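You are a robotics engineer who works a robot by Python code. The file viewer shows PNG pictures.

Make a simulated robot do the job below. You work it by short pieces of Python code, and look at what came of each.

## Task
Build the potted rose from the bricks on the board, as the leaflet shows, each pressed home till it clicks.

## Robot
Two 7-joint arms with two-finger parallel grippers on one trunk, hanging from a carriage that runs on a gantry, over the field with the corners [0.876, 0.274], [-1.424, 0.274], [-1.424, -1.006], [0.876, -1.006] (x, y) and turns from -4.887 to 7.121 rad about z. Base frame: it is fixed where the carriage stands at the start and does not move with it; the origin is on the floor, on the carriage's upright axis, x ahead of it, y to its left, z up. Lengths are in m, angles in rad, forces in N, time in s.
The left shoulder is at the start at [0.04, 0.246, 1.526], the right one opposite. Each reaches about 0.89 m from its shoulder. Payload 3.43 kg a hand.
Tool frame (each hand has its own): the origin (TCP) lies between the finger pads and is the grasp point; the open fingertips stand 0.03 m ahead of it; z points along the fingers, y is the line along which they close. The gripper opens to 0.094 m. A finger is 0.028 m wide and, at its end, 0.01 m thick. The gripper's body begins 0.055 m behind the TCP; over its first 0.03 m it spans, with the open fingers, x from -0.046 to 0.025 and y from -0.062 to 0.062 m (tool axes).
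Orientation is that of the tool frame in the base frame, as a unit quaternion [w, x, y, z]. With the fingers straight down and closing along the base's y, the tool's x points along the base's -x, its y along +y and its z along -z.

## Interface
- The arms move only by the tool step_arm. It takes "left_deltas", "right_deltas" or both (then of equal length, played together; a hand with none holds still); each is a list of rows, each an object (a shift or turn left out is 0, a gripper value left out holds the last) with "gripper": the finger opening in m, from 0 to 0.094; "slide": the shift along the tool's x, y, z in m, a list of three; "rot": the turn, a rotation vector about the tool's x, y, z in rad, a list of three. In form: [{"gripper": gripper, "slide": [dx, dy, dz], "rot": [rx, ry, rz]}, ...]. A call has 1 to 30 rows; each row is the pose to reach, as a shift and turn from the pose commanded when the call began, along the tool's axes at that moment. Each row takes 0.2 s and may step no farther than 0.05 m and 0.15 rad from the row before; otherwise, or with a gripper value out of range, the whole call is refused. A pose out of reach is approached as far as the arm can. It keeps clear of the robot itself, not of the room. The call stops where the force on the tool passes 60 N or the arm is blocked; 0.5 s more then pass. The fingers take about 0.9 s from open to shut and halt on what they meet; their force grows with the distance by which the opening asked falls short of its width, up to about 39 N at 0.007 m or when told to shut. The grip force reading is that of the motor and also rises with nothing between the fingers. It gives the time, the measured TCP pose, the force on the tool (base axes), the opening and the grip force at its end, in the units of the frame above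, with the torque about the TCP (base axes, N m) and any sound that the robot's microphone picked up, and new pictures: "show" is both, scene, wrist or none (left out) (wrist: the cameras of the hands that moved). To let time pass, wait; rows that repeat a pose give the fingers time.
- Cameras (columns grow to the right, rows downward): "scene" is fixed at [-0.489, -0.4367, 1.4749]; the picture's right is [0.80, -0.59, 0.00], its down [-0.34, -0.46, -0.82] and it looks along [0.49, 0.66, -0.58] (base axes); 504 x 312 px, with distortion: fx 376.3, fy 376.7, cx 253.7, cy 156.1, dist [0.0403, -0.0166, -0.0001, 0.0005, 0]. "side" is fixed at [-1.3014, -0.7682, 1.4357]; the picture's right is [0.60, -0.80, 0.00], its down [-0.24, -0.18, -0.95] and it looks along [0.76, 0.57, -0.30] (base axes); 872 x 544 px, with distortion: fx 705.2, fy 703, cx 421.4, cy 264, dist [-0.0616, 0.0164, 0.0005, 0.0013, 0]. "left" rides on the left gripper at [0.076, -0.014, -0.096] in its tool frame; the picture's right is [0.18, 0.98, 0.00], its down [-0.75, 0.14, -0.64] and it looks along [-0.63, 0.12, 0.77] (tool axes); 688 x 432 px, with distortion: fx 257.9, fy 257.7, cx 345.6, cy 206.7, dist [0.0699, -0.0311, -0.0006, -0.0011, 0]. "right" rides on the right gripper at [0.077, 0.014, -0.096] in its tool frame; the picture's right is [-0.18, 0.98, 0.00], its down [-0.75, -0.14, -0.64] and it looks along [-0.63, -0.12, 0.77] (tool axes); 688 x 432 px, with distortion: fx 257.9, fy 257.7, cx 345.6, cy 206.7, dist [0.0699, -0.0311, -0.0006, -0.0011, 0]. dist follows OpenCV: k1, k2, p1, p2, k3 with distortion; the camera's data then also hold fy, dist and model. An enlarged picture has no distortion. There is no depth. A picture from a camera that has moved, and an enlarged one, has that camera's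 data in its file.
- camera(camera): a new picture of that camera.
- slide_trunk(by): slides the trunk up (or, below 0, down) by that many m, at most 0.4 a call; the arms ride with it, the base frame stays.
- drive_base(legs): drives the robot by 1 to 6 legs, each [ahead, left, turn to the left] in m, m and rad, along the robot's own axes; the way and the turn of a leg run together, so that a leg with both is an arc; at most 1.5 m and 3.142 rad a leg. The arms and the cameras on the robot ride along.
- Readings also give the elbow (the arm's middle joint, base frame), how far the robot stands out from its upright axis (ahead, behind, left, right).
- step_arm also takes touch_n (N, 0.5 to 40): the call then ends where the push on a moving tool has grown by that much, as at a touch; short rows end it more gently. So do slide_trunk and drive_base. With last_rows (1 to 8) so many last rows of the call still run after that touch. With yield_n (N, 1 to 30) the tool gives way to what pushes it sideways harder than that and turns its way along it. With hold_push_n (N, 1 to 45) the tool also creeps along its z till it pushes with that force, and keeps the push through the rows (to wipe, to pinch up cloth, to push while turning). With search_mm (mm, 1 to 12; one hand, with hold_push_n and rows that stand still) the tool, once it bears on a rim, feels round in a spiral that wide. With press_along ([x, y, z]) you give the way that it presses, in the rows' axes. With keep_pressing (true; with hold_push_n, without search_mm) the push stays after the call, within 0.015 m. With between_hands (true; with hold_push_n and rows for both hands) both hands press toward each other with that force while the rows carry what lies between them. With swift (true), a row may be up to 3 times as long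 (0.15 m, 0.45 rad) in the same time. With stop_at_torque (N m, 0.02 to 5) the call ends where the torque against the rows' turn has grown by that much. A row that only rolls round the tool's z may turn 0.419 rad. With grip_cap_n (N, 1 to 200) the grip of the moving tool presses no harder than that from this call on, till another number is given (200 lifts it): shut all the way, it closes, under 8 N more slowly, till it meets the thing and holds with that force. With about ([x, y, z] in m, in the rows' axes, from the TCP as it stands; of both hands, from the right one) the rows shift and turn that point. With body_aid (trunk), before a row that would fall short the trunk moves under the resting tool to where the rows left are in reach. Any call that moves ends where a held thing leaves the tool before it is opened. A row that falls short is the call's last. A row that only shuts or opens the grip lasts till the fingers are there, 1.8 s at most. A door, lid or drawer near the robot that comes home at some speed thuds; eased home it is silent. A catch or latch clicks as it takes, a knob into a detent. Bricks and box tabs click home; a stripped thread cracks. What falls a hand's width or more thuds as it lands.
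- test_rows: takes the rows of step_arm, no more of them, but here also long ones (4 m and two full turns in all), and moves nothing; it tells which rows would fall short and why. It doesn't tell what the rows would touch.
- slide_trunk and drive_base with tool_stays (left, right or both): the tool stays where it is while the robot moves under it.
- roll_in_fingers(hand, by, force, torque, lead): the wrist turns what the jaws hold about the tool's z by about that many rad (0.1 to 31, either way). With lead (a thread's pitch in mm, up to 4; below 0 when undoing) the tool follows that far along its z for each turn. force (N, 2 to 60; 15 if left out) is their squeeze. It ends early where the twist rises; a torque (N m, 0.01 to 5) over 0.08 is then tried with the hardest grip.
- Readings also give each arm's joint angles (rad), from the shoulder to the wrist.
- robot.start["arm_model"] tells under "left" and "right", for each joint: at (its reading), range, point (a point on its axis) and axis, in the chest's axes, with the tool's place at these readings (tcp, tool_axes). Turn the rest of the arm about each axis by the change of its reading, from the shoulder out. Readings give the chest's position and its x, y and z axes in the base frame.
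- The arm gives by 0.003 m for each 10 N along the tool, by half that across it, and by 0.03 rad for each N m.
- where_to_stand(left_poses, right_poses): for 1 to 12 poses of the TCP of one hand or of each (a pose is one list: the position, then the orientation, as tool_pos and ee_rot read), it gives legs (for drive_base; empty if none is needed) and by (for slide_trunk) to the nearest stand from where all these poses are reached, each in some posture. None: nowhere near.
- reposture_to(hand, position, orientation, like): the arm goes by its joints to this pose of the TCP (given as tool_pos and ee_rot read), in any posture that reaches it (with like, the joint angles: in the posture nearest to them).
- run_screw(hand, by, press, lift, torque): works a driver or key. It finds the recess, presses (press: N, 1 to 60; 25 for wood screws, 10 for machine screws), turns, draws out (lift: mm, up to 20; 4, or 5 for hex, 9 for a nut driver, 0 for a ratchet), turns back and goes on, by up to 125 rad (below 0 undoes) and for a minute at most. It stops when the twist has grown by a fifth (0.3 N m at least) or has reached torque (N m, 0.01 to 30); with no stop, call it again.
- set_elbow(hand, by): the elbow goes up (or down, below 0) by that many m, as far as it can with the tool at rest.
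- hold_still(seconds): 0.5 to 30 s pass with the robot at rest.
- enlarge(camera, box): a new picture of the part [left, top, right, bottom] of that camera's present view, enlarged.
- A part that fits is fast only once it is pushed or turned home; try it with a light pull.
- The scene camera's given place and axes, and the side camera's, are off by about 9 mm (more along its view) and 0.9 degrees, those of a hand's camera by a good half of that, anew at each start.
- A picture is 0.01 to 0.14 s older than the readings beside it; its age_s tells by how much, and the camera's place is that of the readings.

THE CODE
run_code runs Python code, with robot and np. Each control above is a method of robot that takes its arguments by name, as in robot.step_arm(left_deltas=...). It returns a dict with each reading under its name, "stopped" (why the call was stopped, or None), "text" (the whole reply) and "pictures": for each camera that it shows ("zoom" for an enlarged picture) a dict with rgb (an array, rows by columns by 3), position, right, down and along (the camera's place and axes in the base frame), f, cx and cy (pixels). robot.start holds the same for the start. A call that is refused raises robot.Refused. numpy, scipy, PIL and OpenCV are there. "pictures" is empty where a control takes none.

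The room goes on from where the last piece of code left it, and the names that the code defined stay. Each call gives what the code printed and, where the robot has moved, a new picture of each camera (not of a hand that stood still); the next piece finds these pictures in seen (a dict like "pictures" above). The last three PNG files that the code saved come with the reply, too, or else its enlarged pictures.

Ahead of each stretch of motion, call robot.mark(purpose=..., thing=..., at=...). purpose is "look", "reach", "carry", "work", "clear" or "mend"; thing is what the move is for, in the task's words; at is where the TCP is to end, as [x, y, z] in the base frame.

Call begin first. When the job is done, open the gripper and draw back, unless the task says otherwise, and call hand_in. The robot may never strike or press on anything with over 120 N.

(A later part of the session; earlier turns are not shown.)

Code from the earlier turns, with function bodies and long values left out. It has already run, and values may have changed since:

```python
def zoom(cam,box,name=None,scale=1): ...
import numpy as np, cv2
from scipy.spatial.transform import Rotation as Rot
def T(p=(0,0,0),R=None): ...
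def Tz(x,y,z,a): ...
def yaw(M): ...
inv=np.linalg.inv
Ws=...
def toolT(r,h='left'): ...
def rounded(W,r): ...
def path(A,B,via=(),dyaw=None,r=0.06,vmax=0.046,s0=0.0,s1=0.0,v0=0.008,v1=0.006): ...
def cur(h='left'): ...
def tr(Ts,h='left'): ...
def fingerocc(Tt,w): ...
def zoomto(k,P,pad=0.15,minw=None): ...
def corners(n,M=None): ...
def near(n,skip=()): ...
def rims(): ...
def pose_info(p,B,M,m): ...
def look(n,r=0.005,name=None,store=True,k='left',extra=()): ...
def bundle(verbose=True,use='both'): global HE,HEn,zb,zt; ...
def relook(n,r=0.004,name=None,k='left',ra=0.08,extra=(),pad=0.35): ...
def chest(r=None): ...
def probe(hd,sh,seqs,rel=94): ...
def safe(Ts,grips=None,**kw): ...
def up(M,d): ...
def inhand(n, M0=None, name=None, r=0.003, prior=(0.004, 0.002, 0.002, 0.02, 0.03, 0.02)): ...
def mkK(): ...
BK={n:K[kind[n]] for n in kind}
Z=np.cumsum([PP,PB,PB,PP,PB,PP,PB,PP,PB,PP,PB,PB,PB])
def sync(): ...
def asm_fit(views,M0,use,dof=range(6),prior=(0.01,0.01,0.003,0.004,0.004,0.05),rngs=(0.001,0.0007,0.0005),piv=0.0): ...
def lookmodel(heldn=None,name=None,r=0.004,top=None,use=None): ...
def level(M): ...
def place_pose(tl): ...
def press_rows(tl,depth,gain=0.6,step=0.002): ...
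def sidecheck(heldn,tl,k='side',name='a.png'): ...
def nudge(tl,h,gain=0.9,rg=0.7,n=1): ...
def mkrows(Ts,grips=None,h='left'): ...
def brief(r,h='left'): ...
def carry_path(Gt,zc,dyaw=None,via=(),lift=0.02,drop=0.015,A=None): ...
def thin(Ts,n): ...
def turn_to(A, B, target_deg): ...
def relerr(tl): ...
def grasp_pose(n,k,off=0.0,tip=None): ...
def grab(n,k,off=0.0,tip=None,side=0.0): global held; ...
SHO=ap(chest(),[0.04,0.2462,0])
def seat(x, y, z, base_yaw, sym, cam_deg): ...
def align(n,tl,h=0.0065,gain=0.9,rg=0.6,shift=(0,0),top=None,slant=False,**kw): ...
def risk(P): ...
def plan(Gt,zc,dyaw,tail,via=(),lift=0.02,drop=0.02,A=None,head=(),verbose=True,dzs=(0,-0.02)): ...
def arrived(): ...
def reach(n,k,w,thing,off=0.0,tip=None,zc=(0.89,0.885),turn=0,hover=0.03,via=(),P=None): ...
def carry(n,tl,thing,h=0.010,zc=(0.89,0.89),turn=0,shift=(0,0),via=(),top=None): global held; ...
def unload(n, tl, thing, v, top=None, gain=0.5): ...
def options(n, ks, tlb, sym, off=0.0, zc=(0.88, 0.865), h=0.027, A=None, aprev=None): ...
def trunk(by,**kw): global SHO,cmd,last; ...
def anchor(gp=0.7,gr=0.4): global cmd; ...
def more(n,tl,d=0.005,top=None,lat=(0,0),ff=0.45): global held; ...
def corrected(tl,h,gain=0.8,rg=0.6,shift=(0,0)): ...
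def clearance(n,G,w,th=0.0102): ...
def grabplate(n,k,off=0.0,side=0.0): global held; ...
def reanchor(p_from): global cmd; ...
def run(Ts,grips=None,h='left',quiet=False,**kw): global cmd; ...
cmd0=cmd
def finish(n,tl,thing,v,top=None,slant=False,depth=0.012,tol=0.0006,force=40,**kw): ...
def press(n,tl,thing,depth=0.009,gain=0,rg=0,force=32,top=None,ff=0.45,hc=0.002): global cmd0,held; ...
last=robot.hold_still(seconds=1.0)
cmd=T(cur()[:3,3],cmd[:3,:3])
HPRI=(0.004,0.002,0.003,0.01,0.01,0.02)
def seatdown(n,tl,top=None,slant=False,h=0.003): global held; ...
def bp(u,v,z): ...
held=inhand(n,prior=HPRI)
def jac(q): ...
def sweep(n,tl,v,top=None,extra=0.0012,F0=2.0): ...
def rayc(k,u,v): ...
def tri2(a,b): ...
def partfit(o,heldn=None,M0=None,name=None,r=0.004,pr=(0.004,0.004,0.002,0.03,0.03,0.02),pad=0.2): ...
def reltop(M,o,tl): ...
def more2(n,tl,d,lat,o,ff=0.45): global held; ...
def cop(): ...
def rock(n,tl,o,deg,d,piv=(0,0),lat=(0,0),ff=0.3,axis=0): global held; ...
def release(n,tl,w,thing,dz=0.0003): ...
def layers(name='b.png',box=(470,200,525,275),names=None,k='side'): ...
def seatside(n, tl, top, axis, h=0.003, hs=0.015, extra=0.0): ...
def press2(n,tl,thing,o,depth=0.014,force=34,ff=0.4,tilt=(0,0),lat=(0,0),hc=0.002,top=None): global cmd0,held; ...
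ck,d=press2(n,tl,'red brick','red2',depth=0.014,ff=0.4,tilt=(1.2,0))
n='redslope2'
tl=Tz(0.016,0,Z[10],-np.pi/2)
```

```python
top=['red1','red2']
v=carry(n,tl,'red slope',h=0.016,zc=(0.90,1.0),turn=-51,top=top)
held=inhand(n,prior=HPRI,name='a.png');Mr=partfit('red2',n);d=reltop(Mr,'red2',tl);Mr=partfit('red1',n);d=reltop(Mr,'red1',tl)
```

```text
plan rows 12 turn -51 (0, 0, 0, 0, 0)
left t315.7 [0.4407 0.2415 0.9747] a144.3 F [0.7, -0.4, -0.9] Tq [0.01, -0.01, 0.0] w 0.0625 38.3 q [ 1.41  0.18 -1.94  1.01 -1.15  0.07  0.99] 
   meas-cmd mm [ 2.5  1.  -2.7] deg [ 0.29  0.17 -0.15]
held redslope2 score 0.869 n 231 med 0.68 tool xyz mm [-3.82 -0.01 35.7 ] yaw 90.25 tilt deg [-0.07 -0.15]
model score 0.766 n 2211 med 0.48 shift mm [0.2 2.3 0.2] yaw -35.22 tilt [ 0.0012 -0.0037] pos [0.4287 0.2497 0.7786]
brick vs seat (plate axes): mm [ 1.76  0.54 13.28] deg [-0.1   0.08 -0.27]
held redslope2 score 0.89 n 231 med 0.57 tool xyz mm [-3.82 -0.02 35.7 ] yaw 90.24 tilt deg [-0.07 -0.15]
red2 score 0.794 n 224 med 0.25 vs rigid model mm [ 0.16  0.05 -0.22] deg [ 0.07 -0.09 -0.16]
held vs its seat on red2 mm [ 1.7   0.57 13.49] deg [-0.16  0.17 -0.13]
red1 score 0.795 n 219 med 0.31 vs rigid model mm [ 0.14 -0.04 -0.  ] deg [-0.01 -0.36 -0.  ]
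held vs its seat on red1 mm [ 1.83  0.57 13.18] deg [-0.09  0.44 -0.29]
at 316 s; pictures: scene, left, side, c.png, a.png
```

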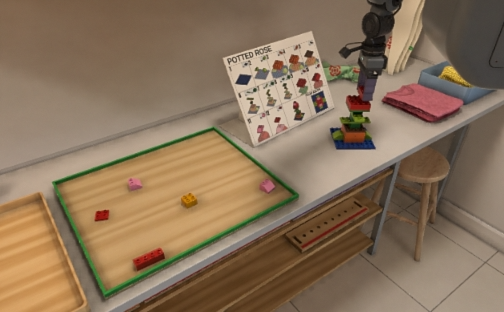

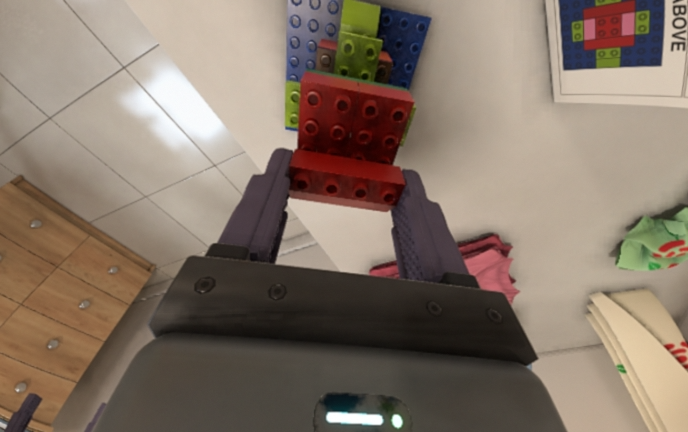

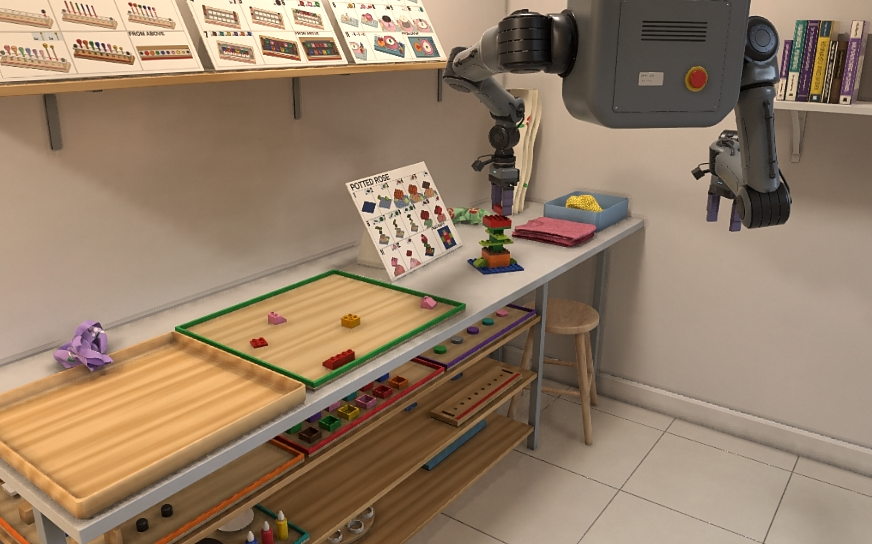

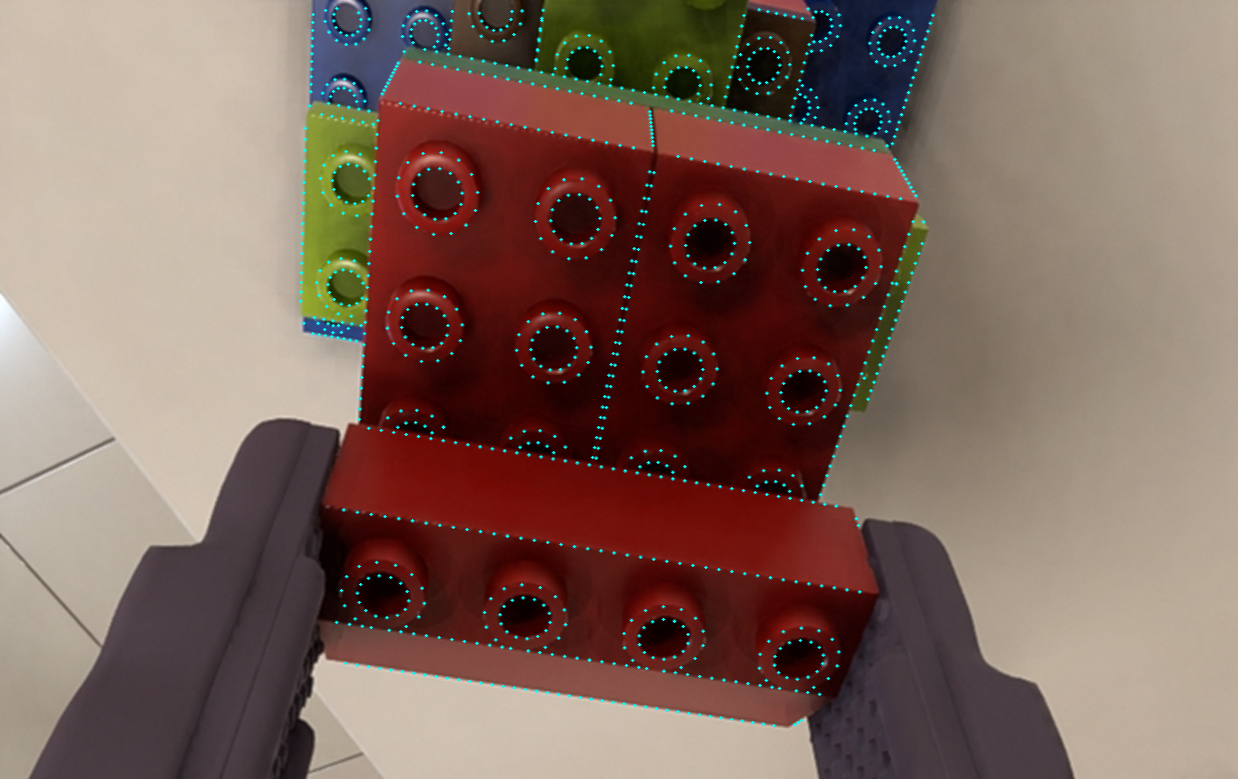

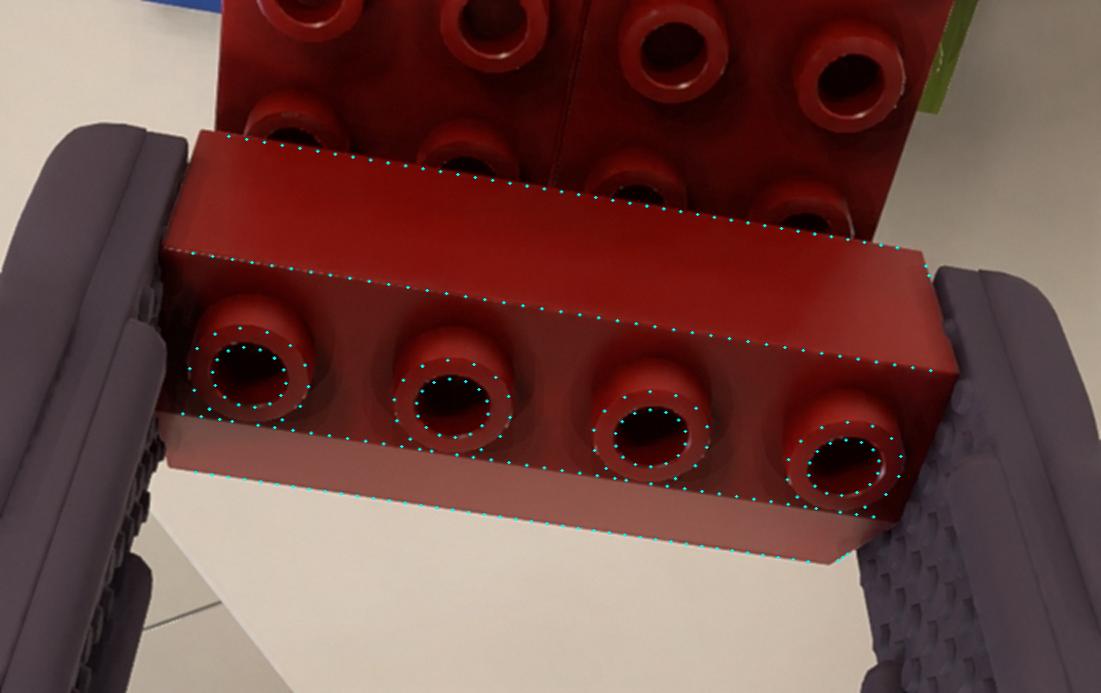

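```python
v=seatdown(n,tl,top,h=0.003)
```

```text
left t316.7 [0.4378 0.2419 0.9657] a144.3 F [0.1, 0.1, -0.2] Tq [0.0, -0.02, 0.02] w 0.0625 38.8 q [ 1.4   0.17 -1.95  0.99 -1.14  0.08  0.97] 
   meas-cmd mm [-1.   0.3  0.5] deg [ 0.03  0.13 -0.41]
model score 0.741 n 2089 med 0.48 shift mm [-0.6 -0.4  0.3] yaw -35.23 tilt [-0.0009 -0.0018] pos [0.4281 0.2493 0.7788]
brick vs seat (plate axes): mm [-0.01 -0.31  3.97] deg [-0.26  0.06 -0.28]
at 317 s; pictures: scene, left, side, c.png
```

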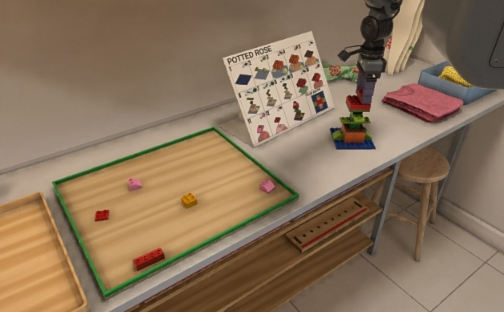

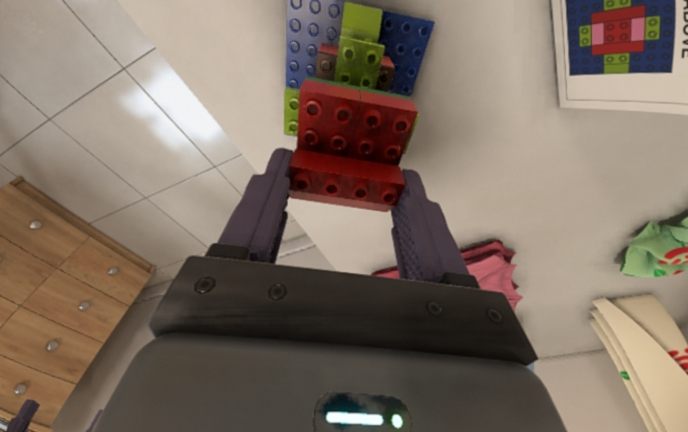

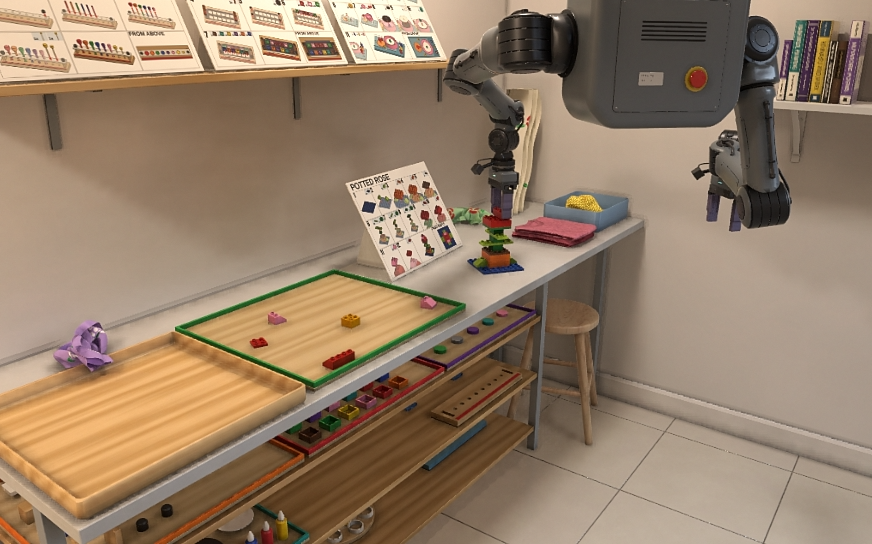

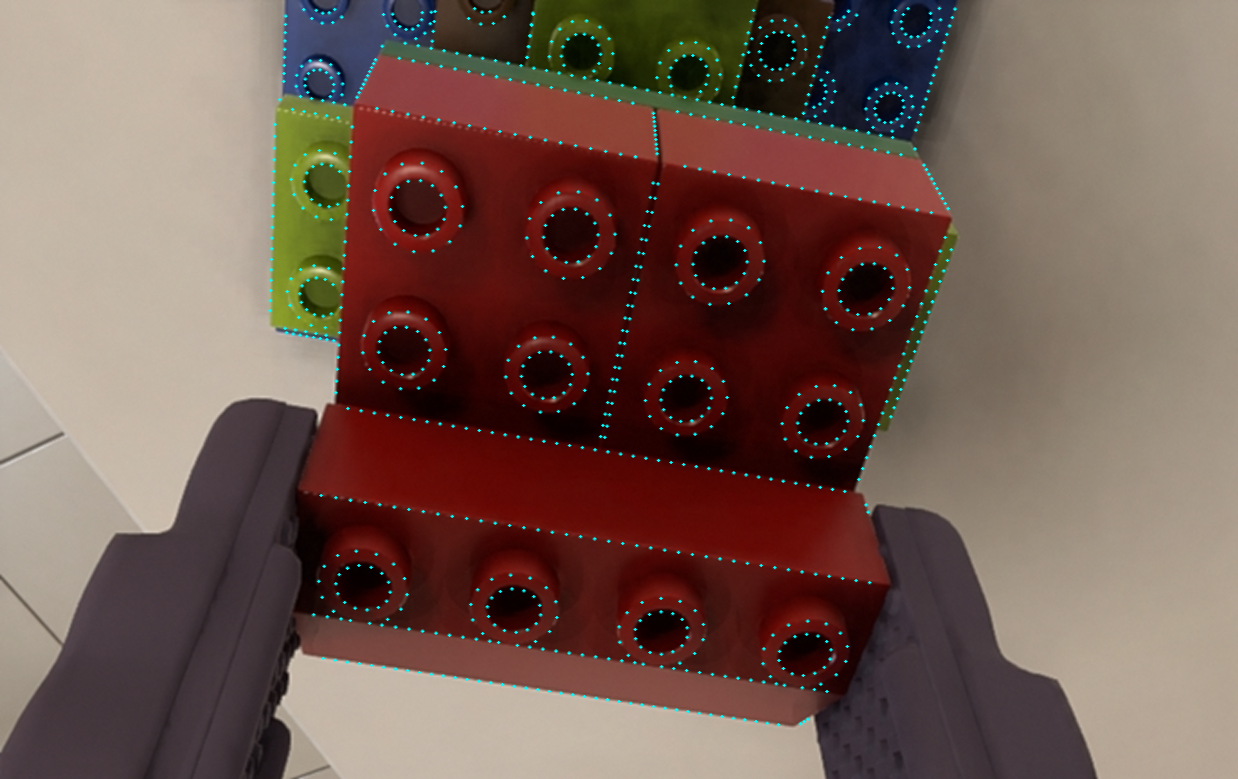

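```python
ck,d=press2(n,tl,'red slope','red2',depth=0.0145,ff=0.48,tilt=(0,1.7),lat=(-0.001,0),hc=0.003);print(ck)
```

```text
left t318.4 [0.4394 0.2395 0.9606] a144.6 F [5.5, 0.3, 26.1] Tq [-0.04, -0.33, -0.01] w 0.0625 38.7 q [ 1.38  0.18 -1.95  1.   -1.13  0.04  0.99] 
   > heard: click
   meas-cmd mm [ 7.5  2.6 13.7] deg [ 0.03 -1.21 -0.06]
F plate axes [ 4.3  3.5 26.1] centre of pressure from the brick middle, mm [1.8 1.1]
held redslope2 score 0.823 n 230 med 0.53 tool xyz mm [-3.28 -0.33 35.06] yaw 89.69 tilt deg [0.37 0.08]
red2 score 0.836 n 152 med 0.29 vs rigid model mm [ 2.05 -0.79 -0.73] deg [ 0.36 -0.13 -0.3 ]
held vs its seat on red2 mm [-0.15 -0.16  0.27] deg [-0.29  0.57 -0.16]
True
at 318 s; pictures: scene, left, side, a.png
```

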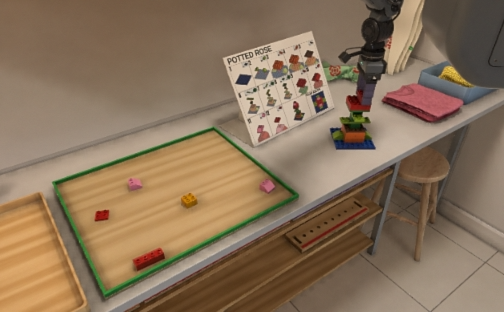

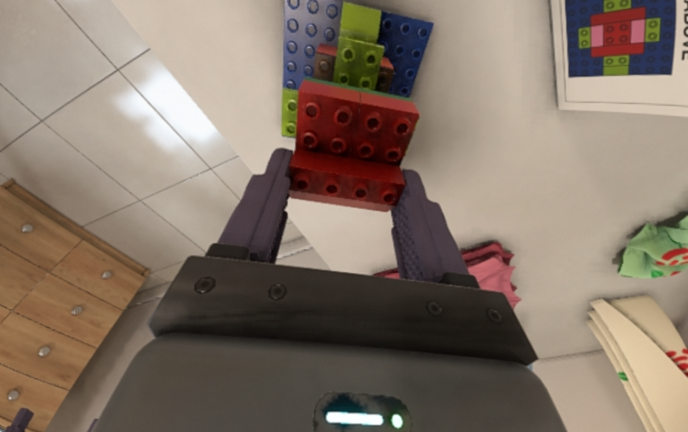

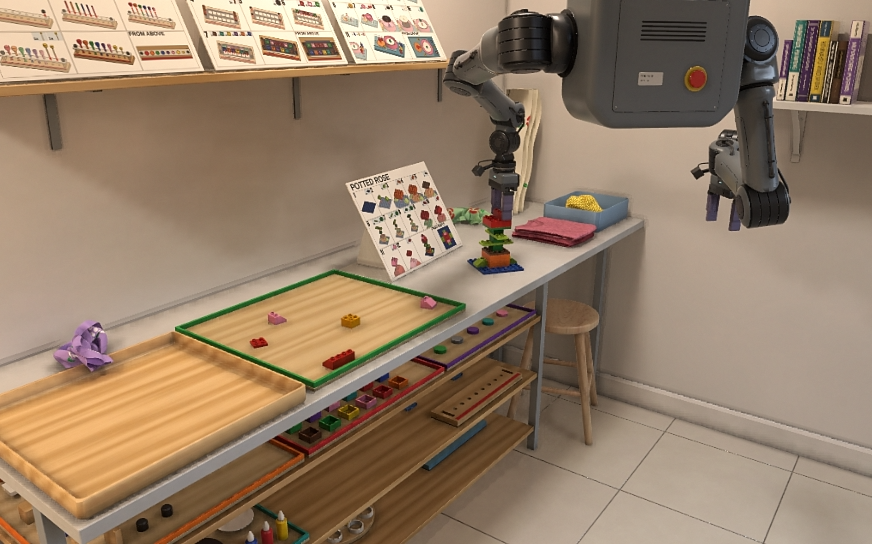

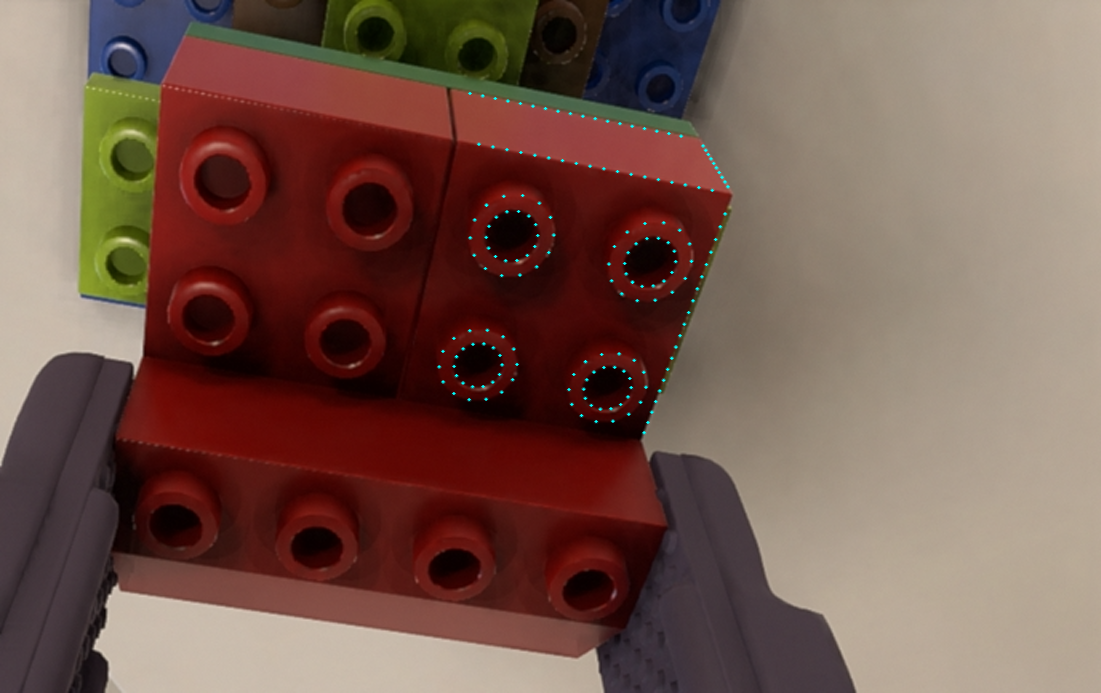

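```python
print(last['text'][:900])
Mr=partfit('red1',n);d=reltop(Mr,'red1',tl)
z=zoom('left',[280,120,420,200],'b.png',2)
```

```text
time: 318.4
left_tool_pos: [0.4394, 0.2395, 0.9606]
left_ee_rot: [-0.003, 0.304, 0.953, 0.006]
left_wrist_force: [5.5, 0.3, 26.1]
left_ft_torque: [-0.04, -0.33, -0.01]
left_grip_width: 0.0625
left_gripper_force: 38.7
left_joint angles: [1.384, 0.176, -1.948, 1.004, -1.129, 0.045, 0.991]
left_elbow: [0.1828, 0.203, 1.3485]
right_tool_pos: [0.6386, -0.3266, 0.9855]
right_ee_rot: [0.001, 0.357, 0.934, 0.003]
right_wrist_force: [0.5, -0.2, 0.4]
right_ft_torque: [0.01, 0.01, -0.02]
right_grip_width: 0.094
right_gripper_force: 0.1
right_joint angles: [-0.318, 0.084, 0.358, 2.149, 0.564, -1.923, 0.716]
right_elbow: [0.3268, -0.4742, 1.0934]
left joints allow a turn about the tool's z of: [4.363, -2.269]
trunk travel left (down, up): [-0.575, 0.206]
robot x, y, heading: [0.1367, -0.2558, 0.84]
stands out: [0.624, 0.107, 0.359, 0.473]
chest position: [0.1397, -0.2561, 1.4217]
chest axes: [[0.6687
red1 score 0.842 n 189 med 0.26 vs rigid model mm [ 1.56 -1.   -1.05] deg [-0.08  0.71 -0.27]
held vs its seat on red1 mm [-0.12 -0.11  0.74] deg [ 0.15 -0.27 -0.19]
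at 318 s; pictures: b.png
```

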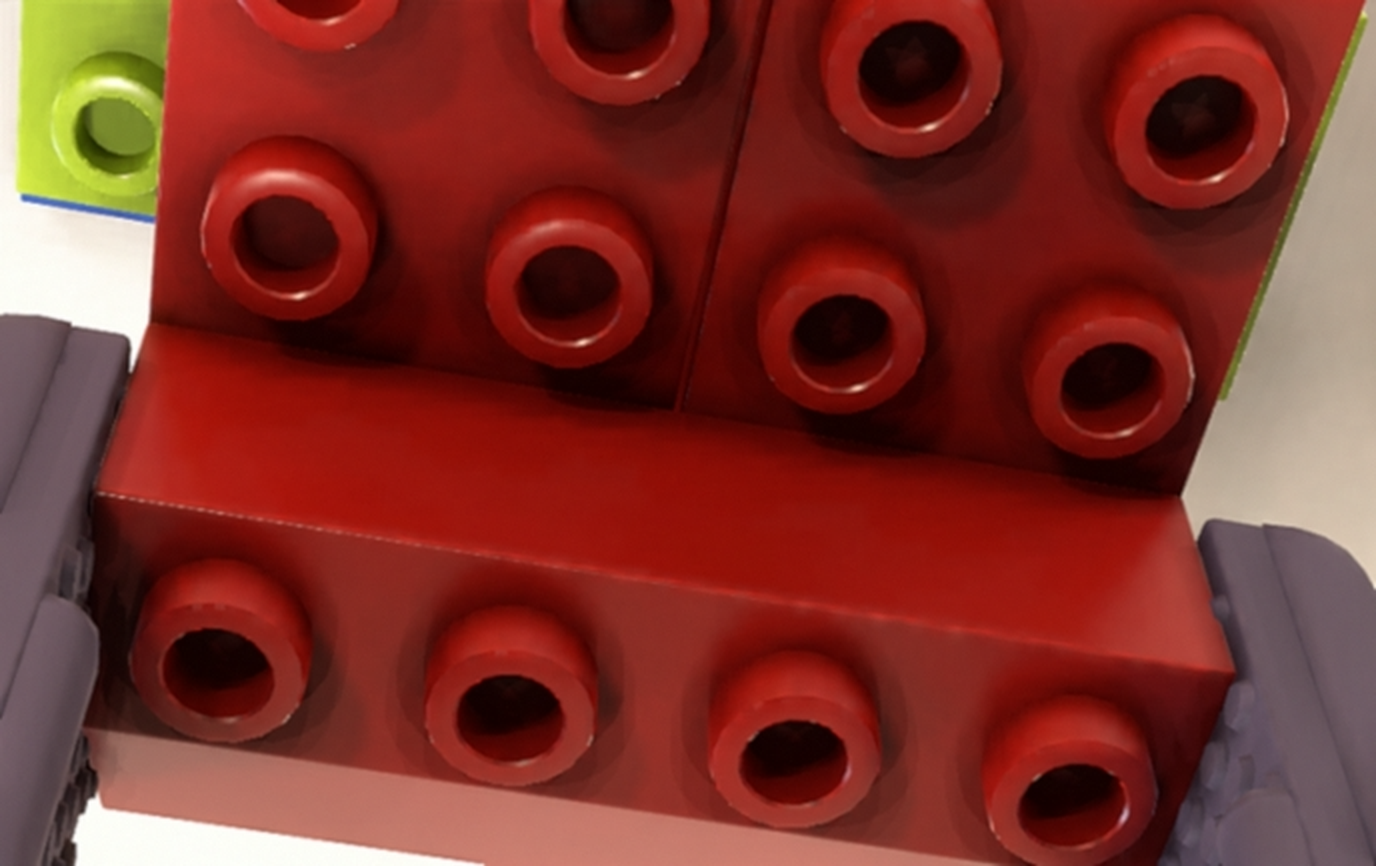

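```python
release(n,tl,0.078,'red slope',dz=0.0003);anchor(0.7,0)
Ms=partfit('redslope2',name='b.png')
n='redslope1';print(np.degrees(yaw(Ws[n])),np.degrees(yaw(grasp_pose(n,1))),clearance(n,grasp_pose(n,1),0.078))
reach(n,1,0.078,'red slope',off=0.0005,tip=0.006,zc=(1.0,0.875),turn=-58)
print(last['left_elbow'])
```

```text
left t319.5 [0.4362 0.2407 0.9588] a144.6 F [-0.3, 0.6, 0.1] Tq [-0.01, -0.03, -0.02] w 0.0778 0.0 q [ 1.38  0.18 -1.94  0.98 -1.13  0.07  0.97] 
   meas-cmd mm [-2.9  0.2 -2.1] deg [-0.19  0.2  -0.05]
model score 0.666 n 1440 med 0.49 shift mm [-2.6 -1.5 -2.4] yaw -35.54 tilt [0.0009 0.0018] pos [0.4255 0.2478 0.7764]
redslope2 score 0.825 n 287 med 0.43 vs rigid model mm [0.22 0.1  0.1 ] deg [-0.23 -0.21  0.  ]
-2.792207774144243 87.20779222585575 {'rim': np.float64(17.4)}
plan rows 22 turn -57 (0, 0, 0, 0, 0)
left t324.4 [-0.3419  0.159   0.8594] a86.9 F [0.0, 0.2, -1.0] Tq [-0.02, -0.02, -0.01] w 0.0778 0.1 q [ 0.51  1.62 -2.21  1.56  0.13  0.06 -0.92] 
   meas-cmd mm [ 0.6 -0.8  3.3] deg [-0.08  0.08 -0.29]
redslope1 left score 0.8 n 272 med 0.43 shift mm [-0.1 -0.1] deg -0.14
[-0.2784, 0.1573, 1.4062]
at 324 s; pictures: scene, left, side, b.png, a.png
```

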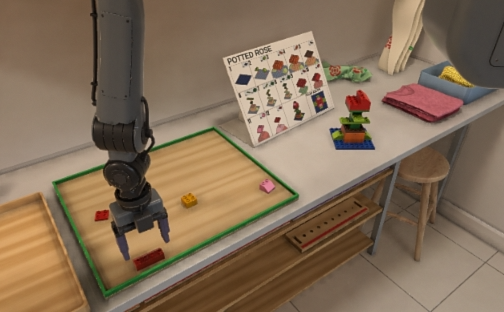

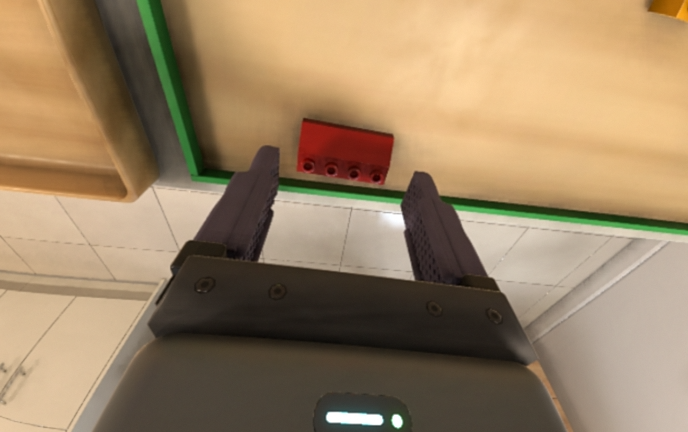

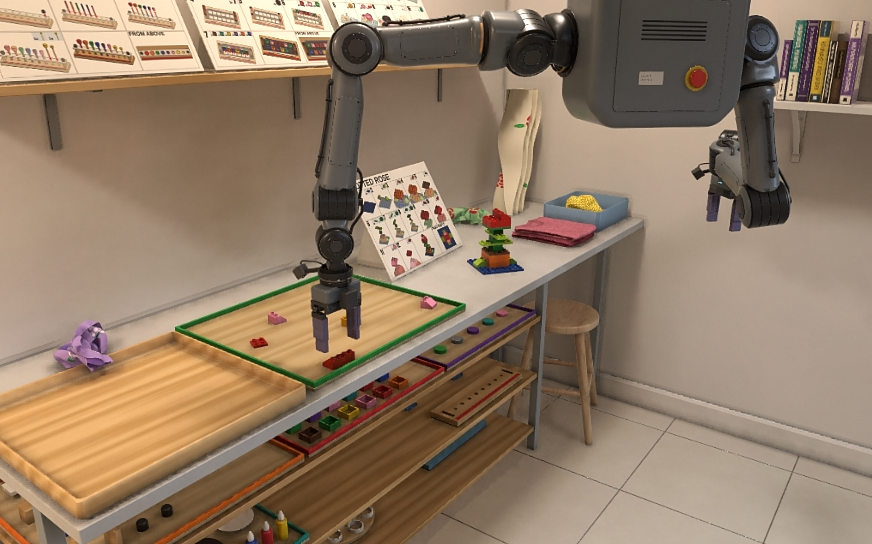

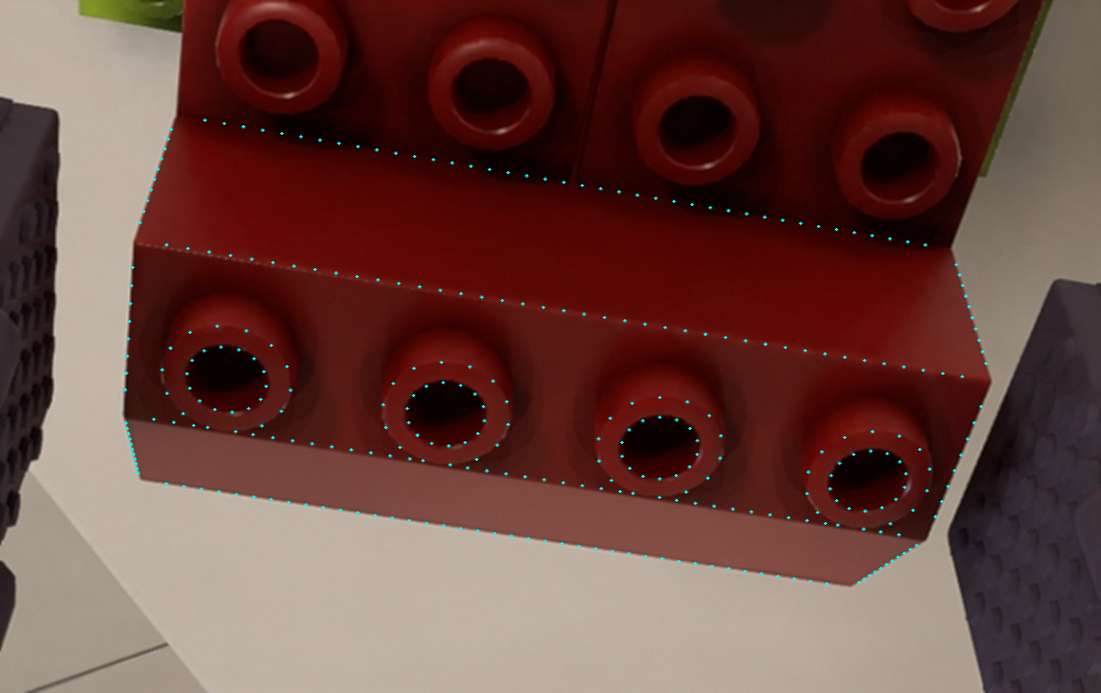

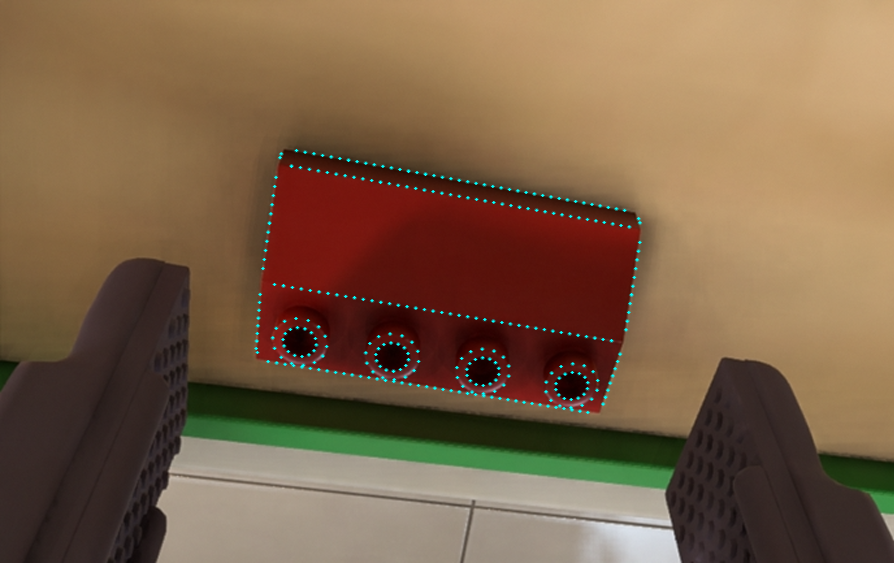

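```python
grab(n,1,off=0.0005,tip=0.006)
Ws['plate']=level(Ws['plate']);Ws['plate'][:3,3]=[0.4272,0.2485,0.7785];sync()
tl=Tz(-0.016,0,Z[10],np.pi/2);print(np.degrees(yaw(place_pose(tl))),place_pose(tl)[:3,3])
```

```text
left t326.2 [-0.3435  0.1573  0.8215] a87.1 F [-0.4, -0.1, -0.5] Tq [-0.03, -0.01, 0.0] w 0.0778 0.0 q [ 0.45  1.48 -2.24  1.43  0.22  0.06 -0.82] 
   meas-cmd mm [-1.  -2.4 -0.6] deg [-0.08  0.08  0.01]
redslope1 left score 0.763 n 243 med 0.55 shift mm [ 0.3 -0.3] deg -0.02
before closing: brick in tool mm [ 1.8  1.2 35.4]
grip 0.0622 38.9 [0.6, 0.5, 0.6]
held redslope1 score 0.791 n 221 med 0.46 tool xyz mm [ 0.04 -0.06 36.75] yaw -89.89 tilt deg [-0.31 -0.21]
144.3492154820035 [0.41425674 0.25806446 0.96244764]
at 327 s; pictures: scene, left, side, 784_zoom.png, 786_zoom.png
```

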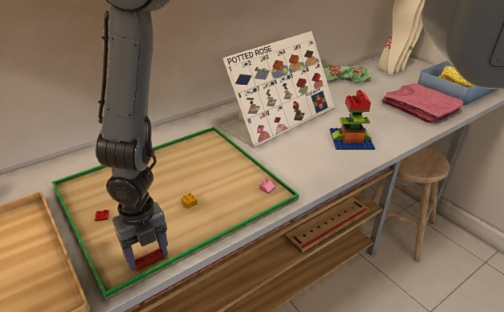

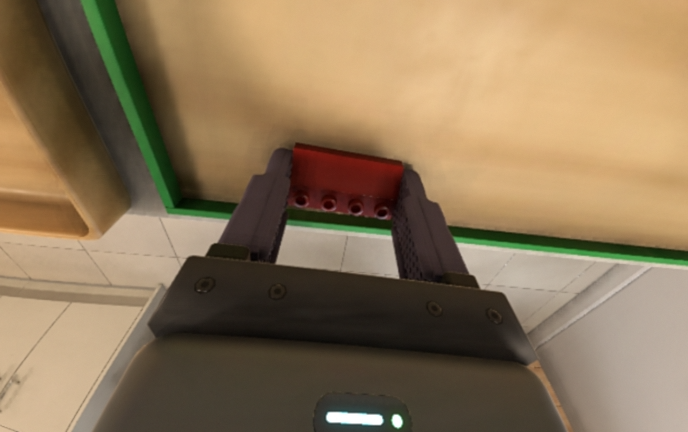

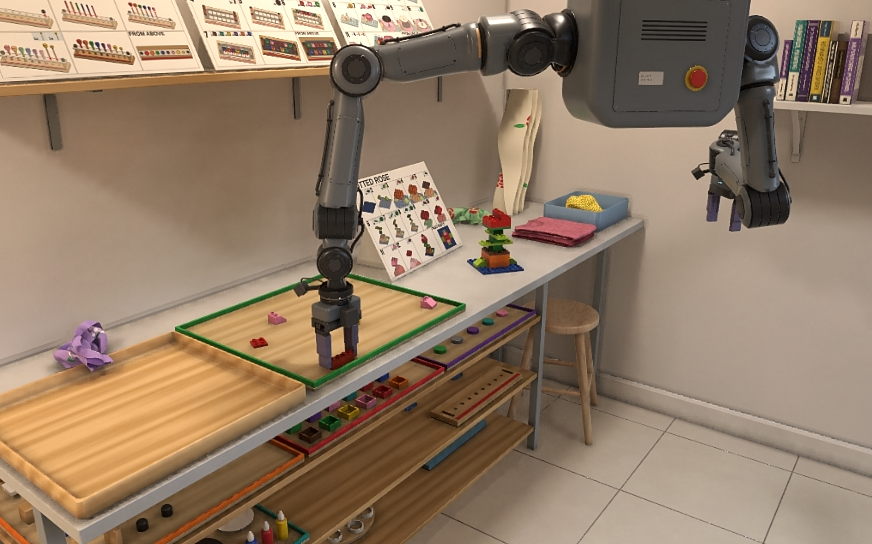

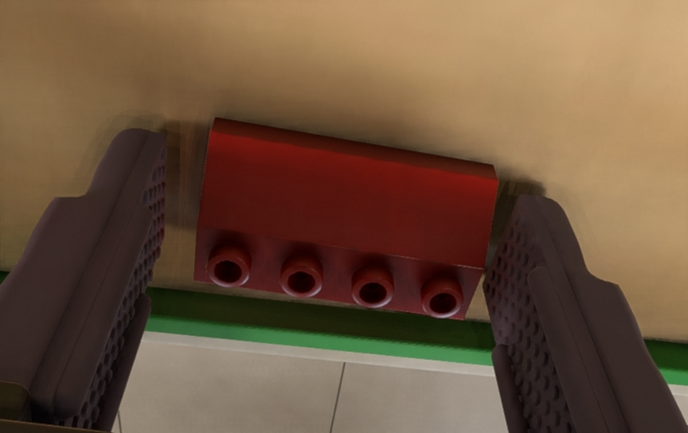

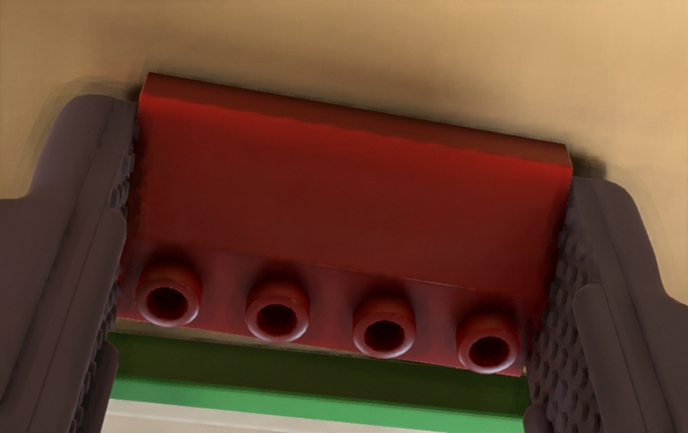

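```python
top=['red1','red2','redslope2']
v=carry(n,tl,'red slope',h=0.028,zc=(0.885,1.014),turn=57,shift=(-0.003,0),top=top)
held=inhand(n,prior=HPRI,name='a.png');print(last['left_elbow'])
```

```text
plan rows 22 turn 57 (0, 0, 0, 0, 0)
left t332.3 [0.4106 0.2599 0.9926] a144.0 F [-0.3, -0.5, 0.4] Tq [-0.02, 0.0, -0.04] w 0.0622 38.8 q [ 1.36  0.31 -1.74  1.1  -1.27 -0.06  0.9 ] 
   meas-cmd mm [-1.2  0.1  2.2] deg [ 0.12 -0.05 -0.35]
held redslope1 score 0.837 n 221 med 0.35 tool xyz mm [ 0.15 -0.21 36.67] yaw -90.21 tilt deg [ 0.12 -0.61]
model score 0.708 n 1952 med 0.53 shift mm [-1.8  1.2  1.2] yaw -35.8 tilt [ 0.0006 -0.0022] pos [0.4254 0.2497 0.7797]
brick vs seat (plate axes): mm [-2.35 -0.48 29.04] deg [-0.39  0.33 -0.41]
held redslope1 score 0.832 n 221 med 0.3 tool xyz mm [ 0.18 -0.24 36.64] yaw -90.21 tilt deg [ 0.18 -0.63]
[0.1412, 0.2294, 1.3472]
at 332 s; pictures: scene, left, side, c.png, a.png
```

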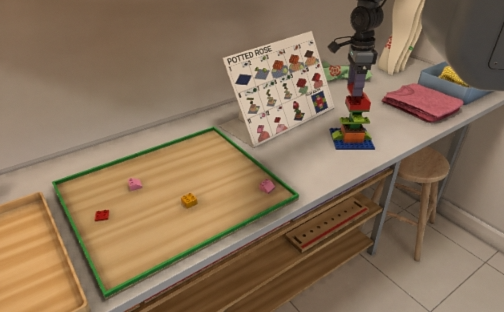

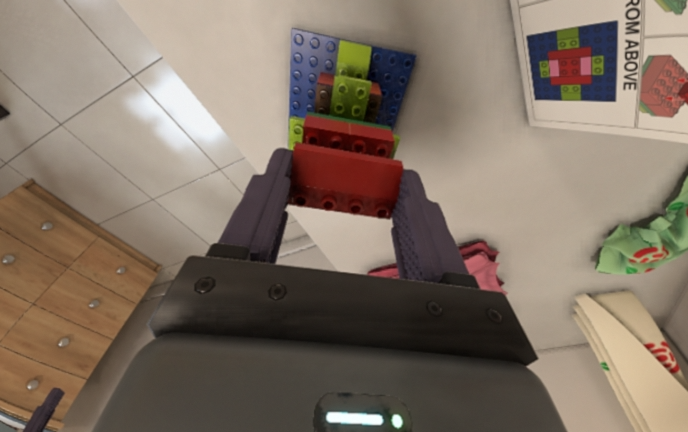

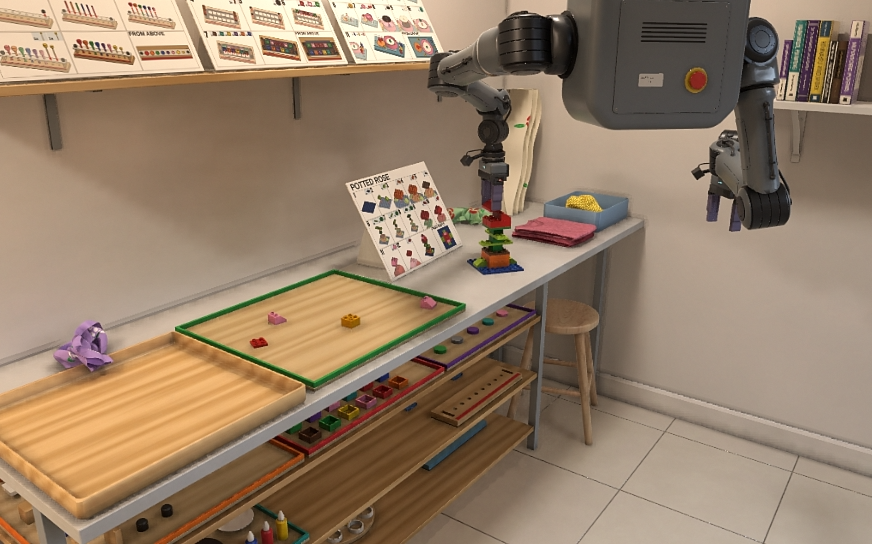

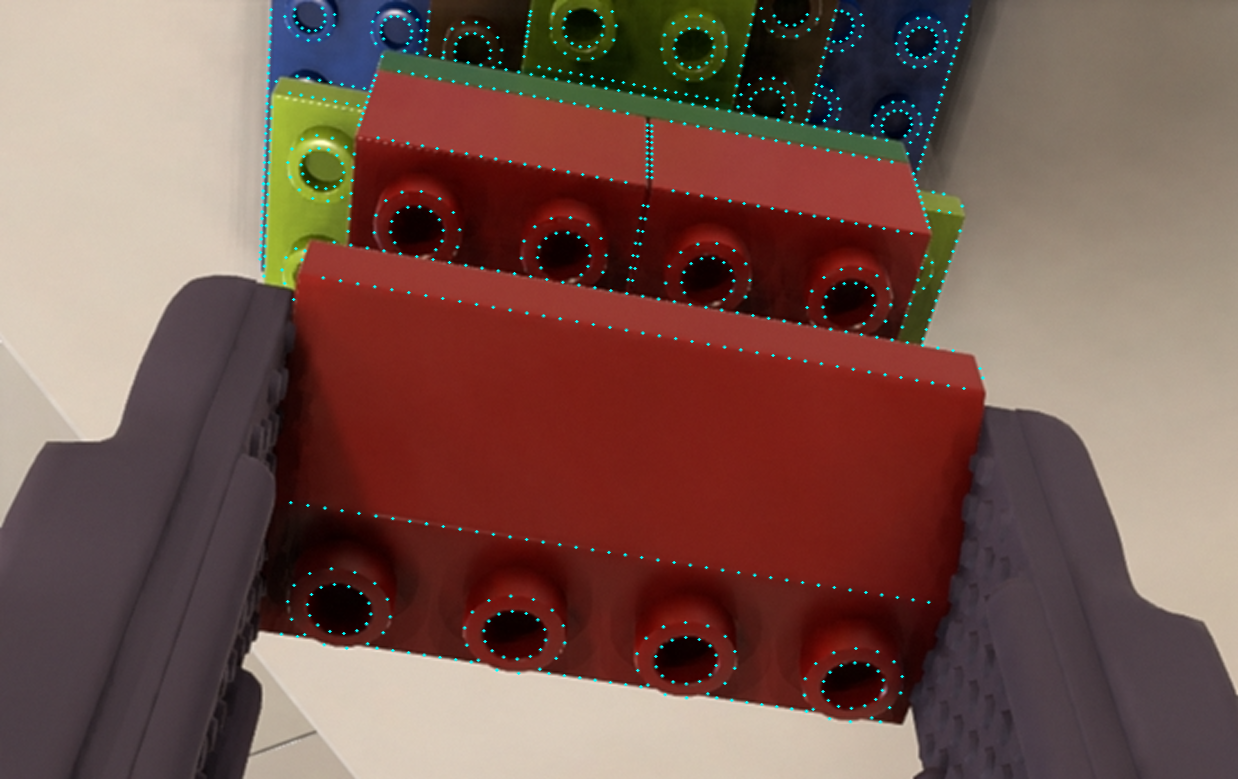

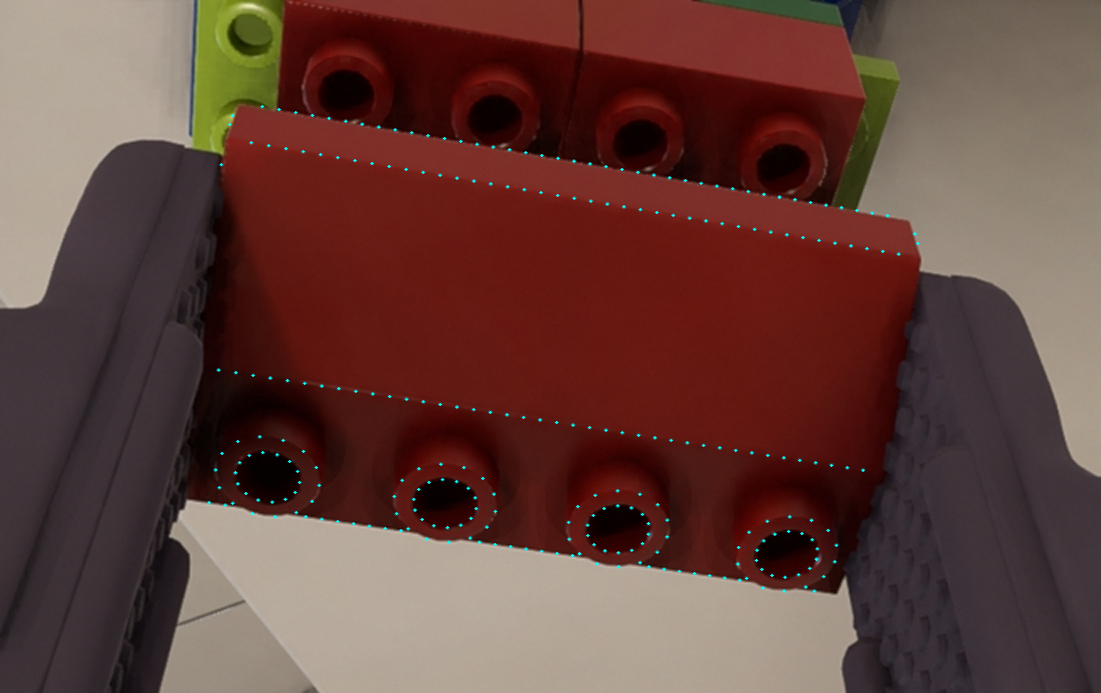

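```python
v=seatside(n,tl,top,0,extra=0.0003)
```

```text
left t333.7 [0.413  0.2567 0.966 ] a144.5 F [-1.2, 0.1, 3.2] Tq [0.0, 0.02, 0.03] w 0.0622 38.8 q [ 1.32  0.28 -1.76  1.03 -1.23 -0.07  0.87] 
   meas-cmd mm [ 0.2 -2.4  0.1] deg [ 0.03  0.22 -0.26]
model score 0.706 n 1894 med 0.39 shift mm [ 0.1 -2.5 -1.1] yaw -35.52 tilt [ 0.0028 -0.0018] pos [0.4256 0.2472 0.7786]
brick vs seat (plate axes): mm [-0.32 -0.07  3.53] deg [-0.5   0.33 -0.23]
at 334 s; pictures: scene, left, side, c.png
```

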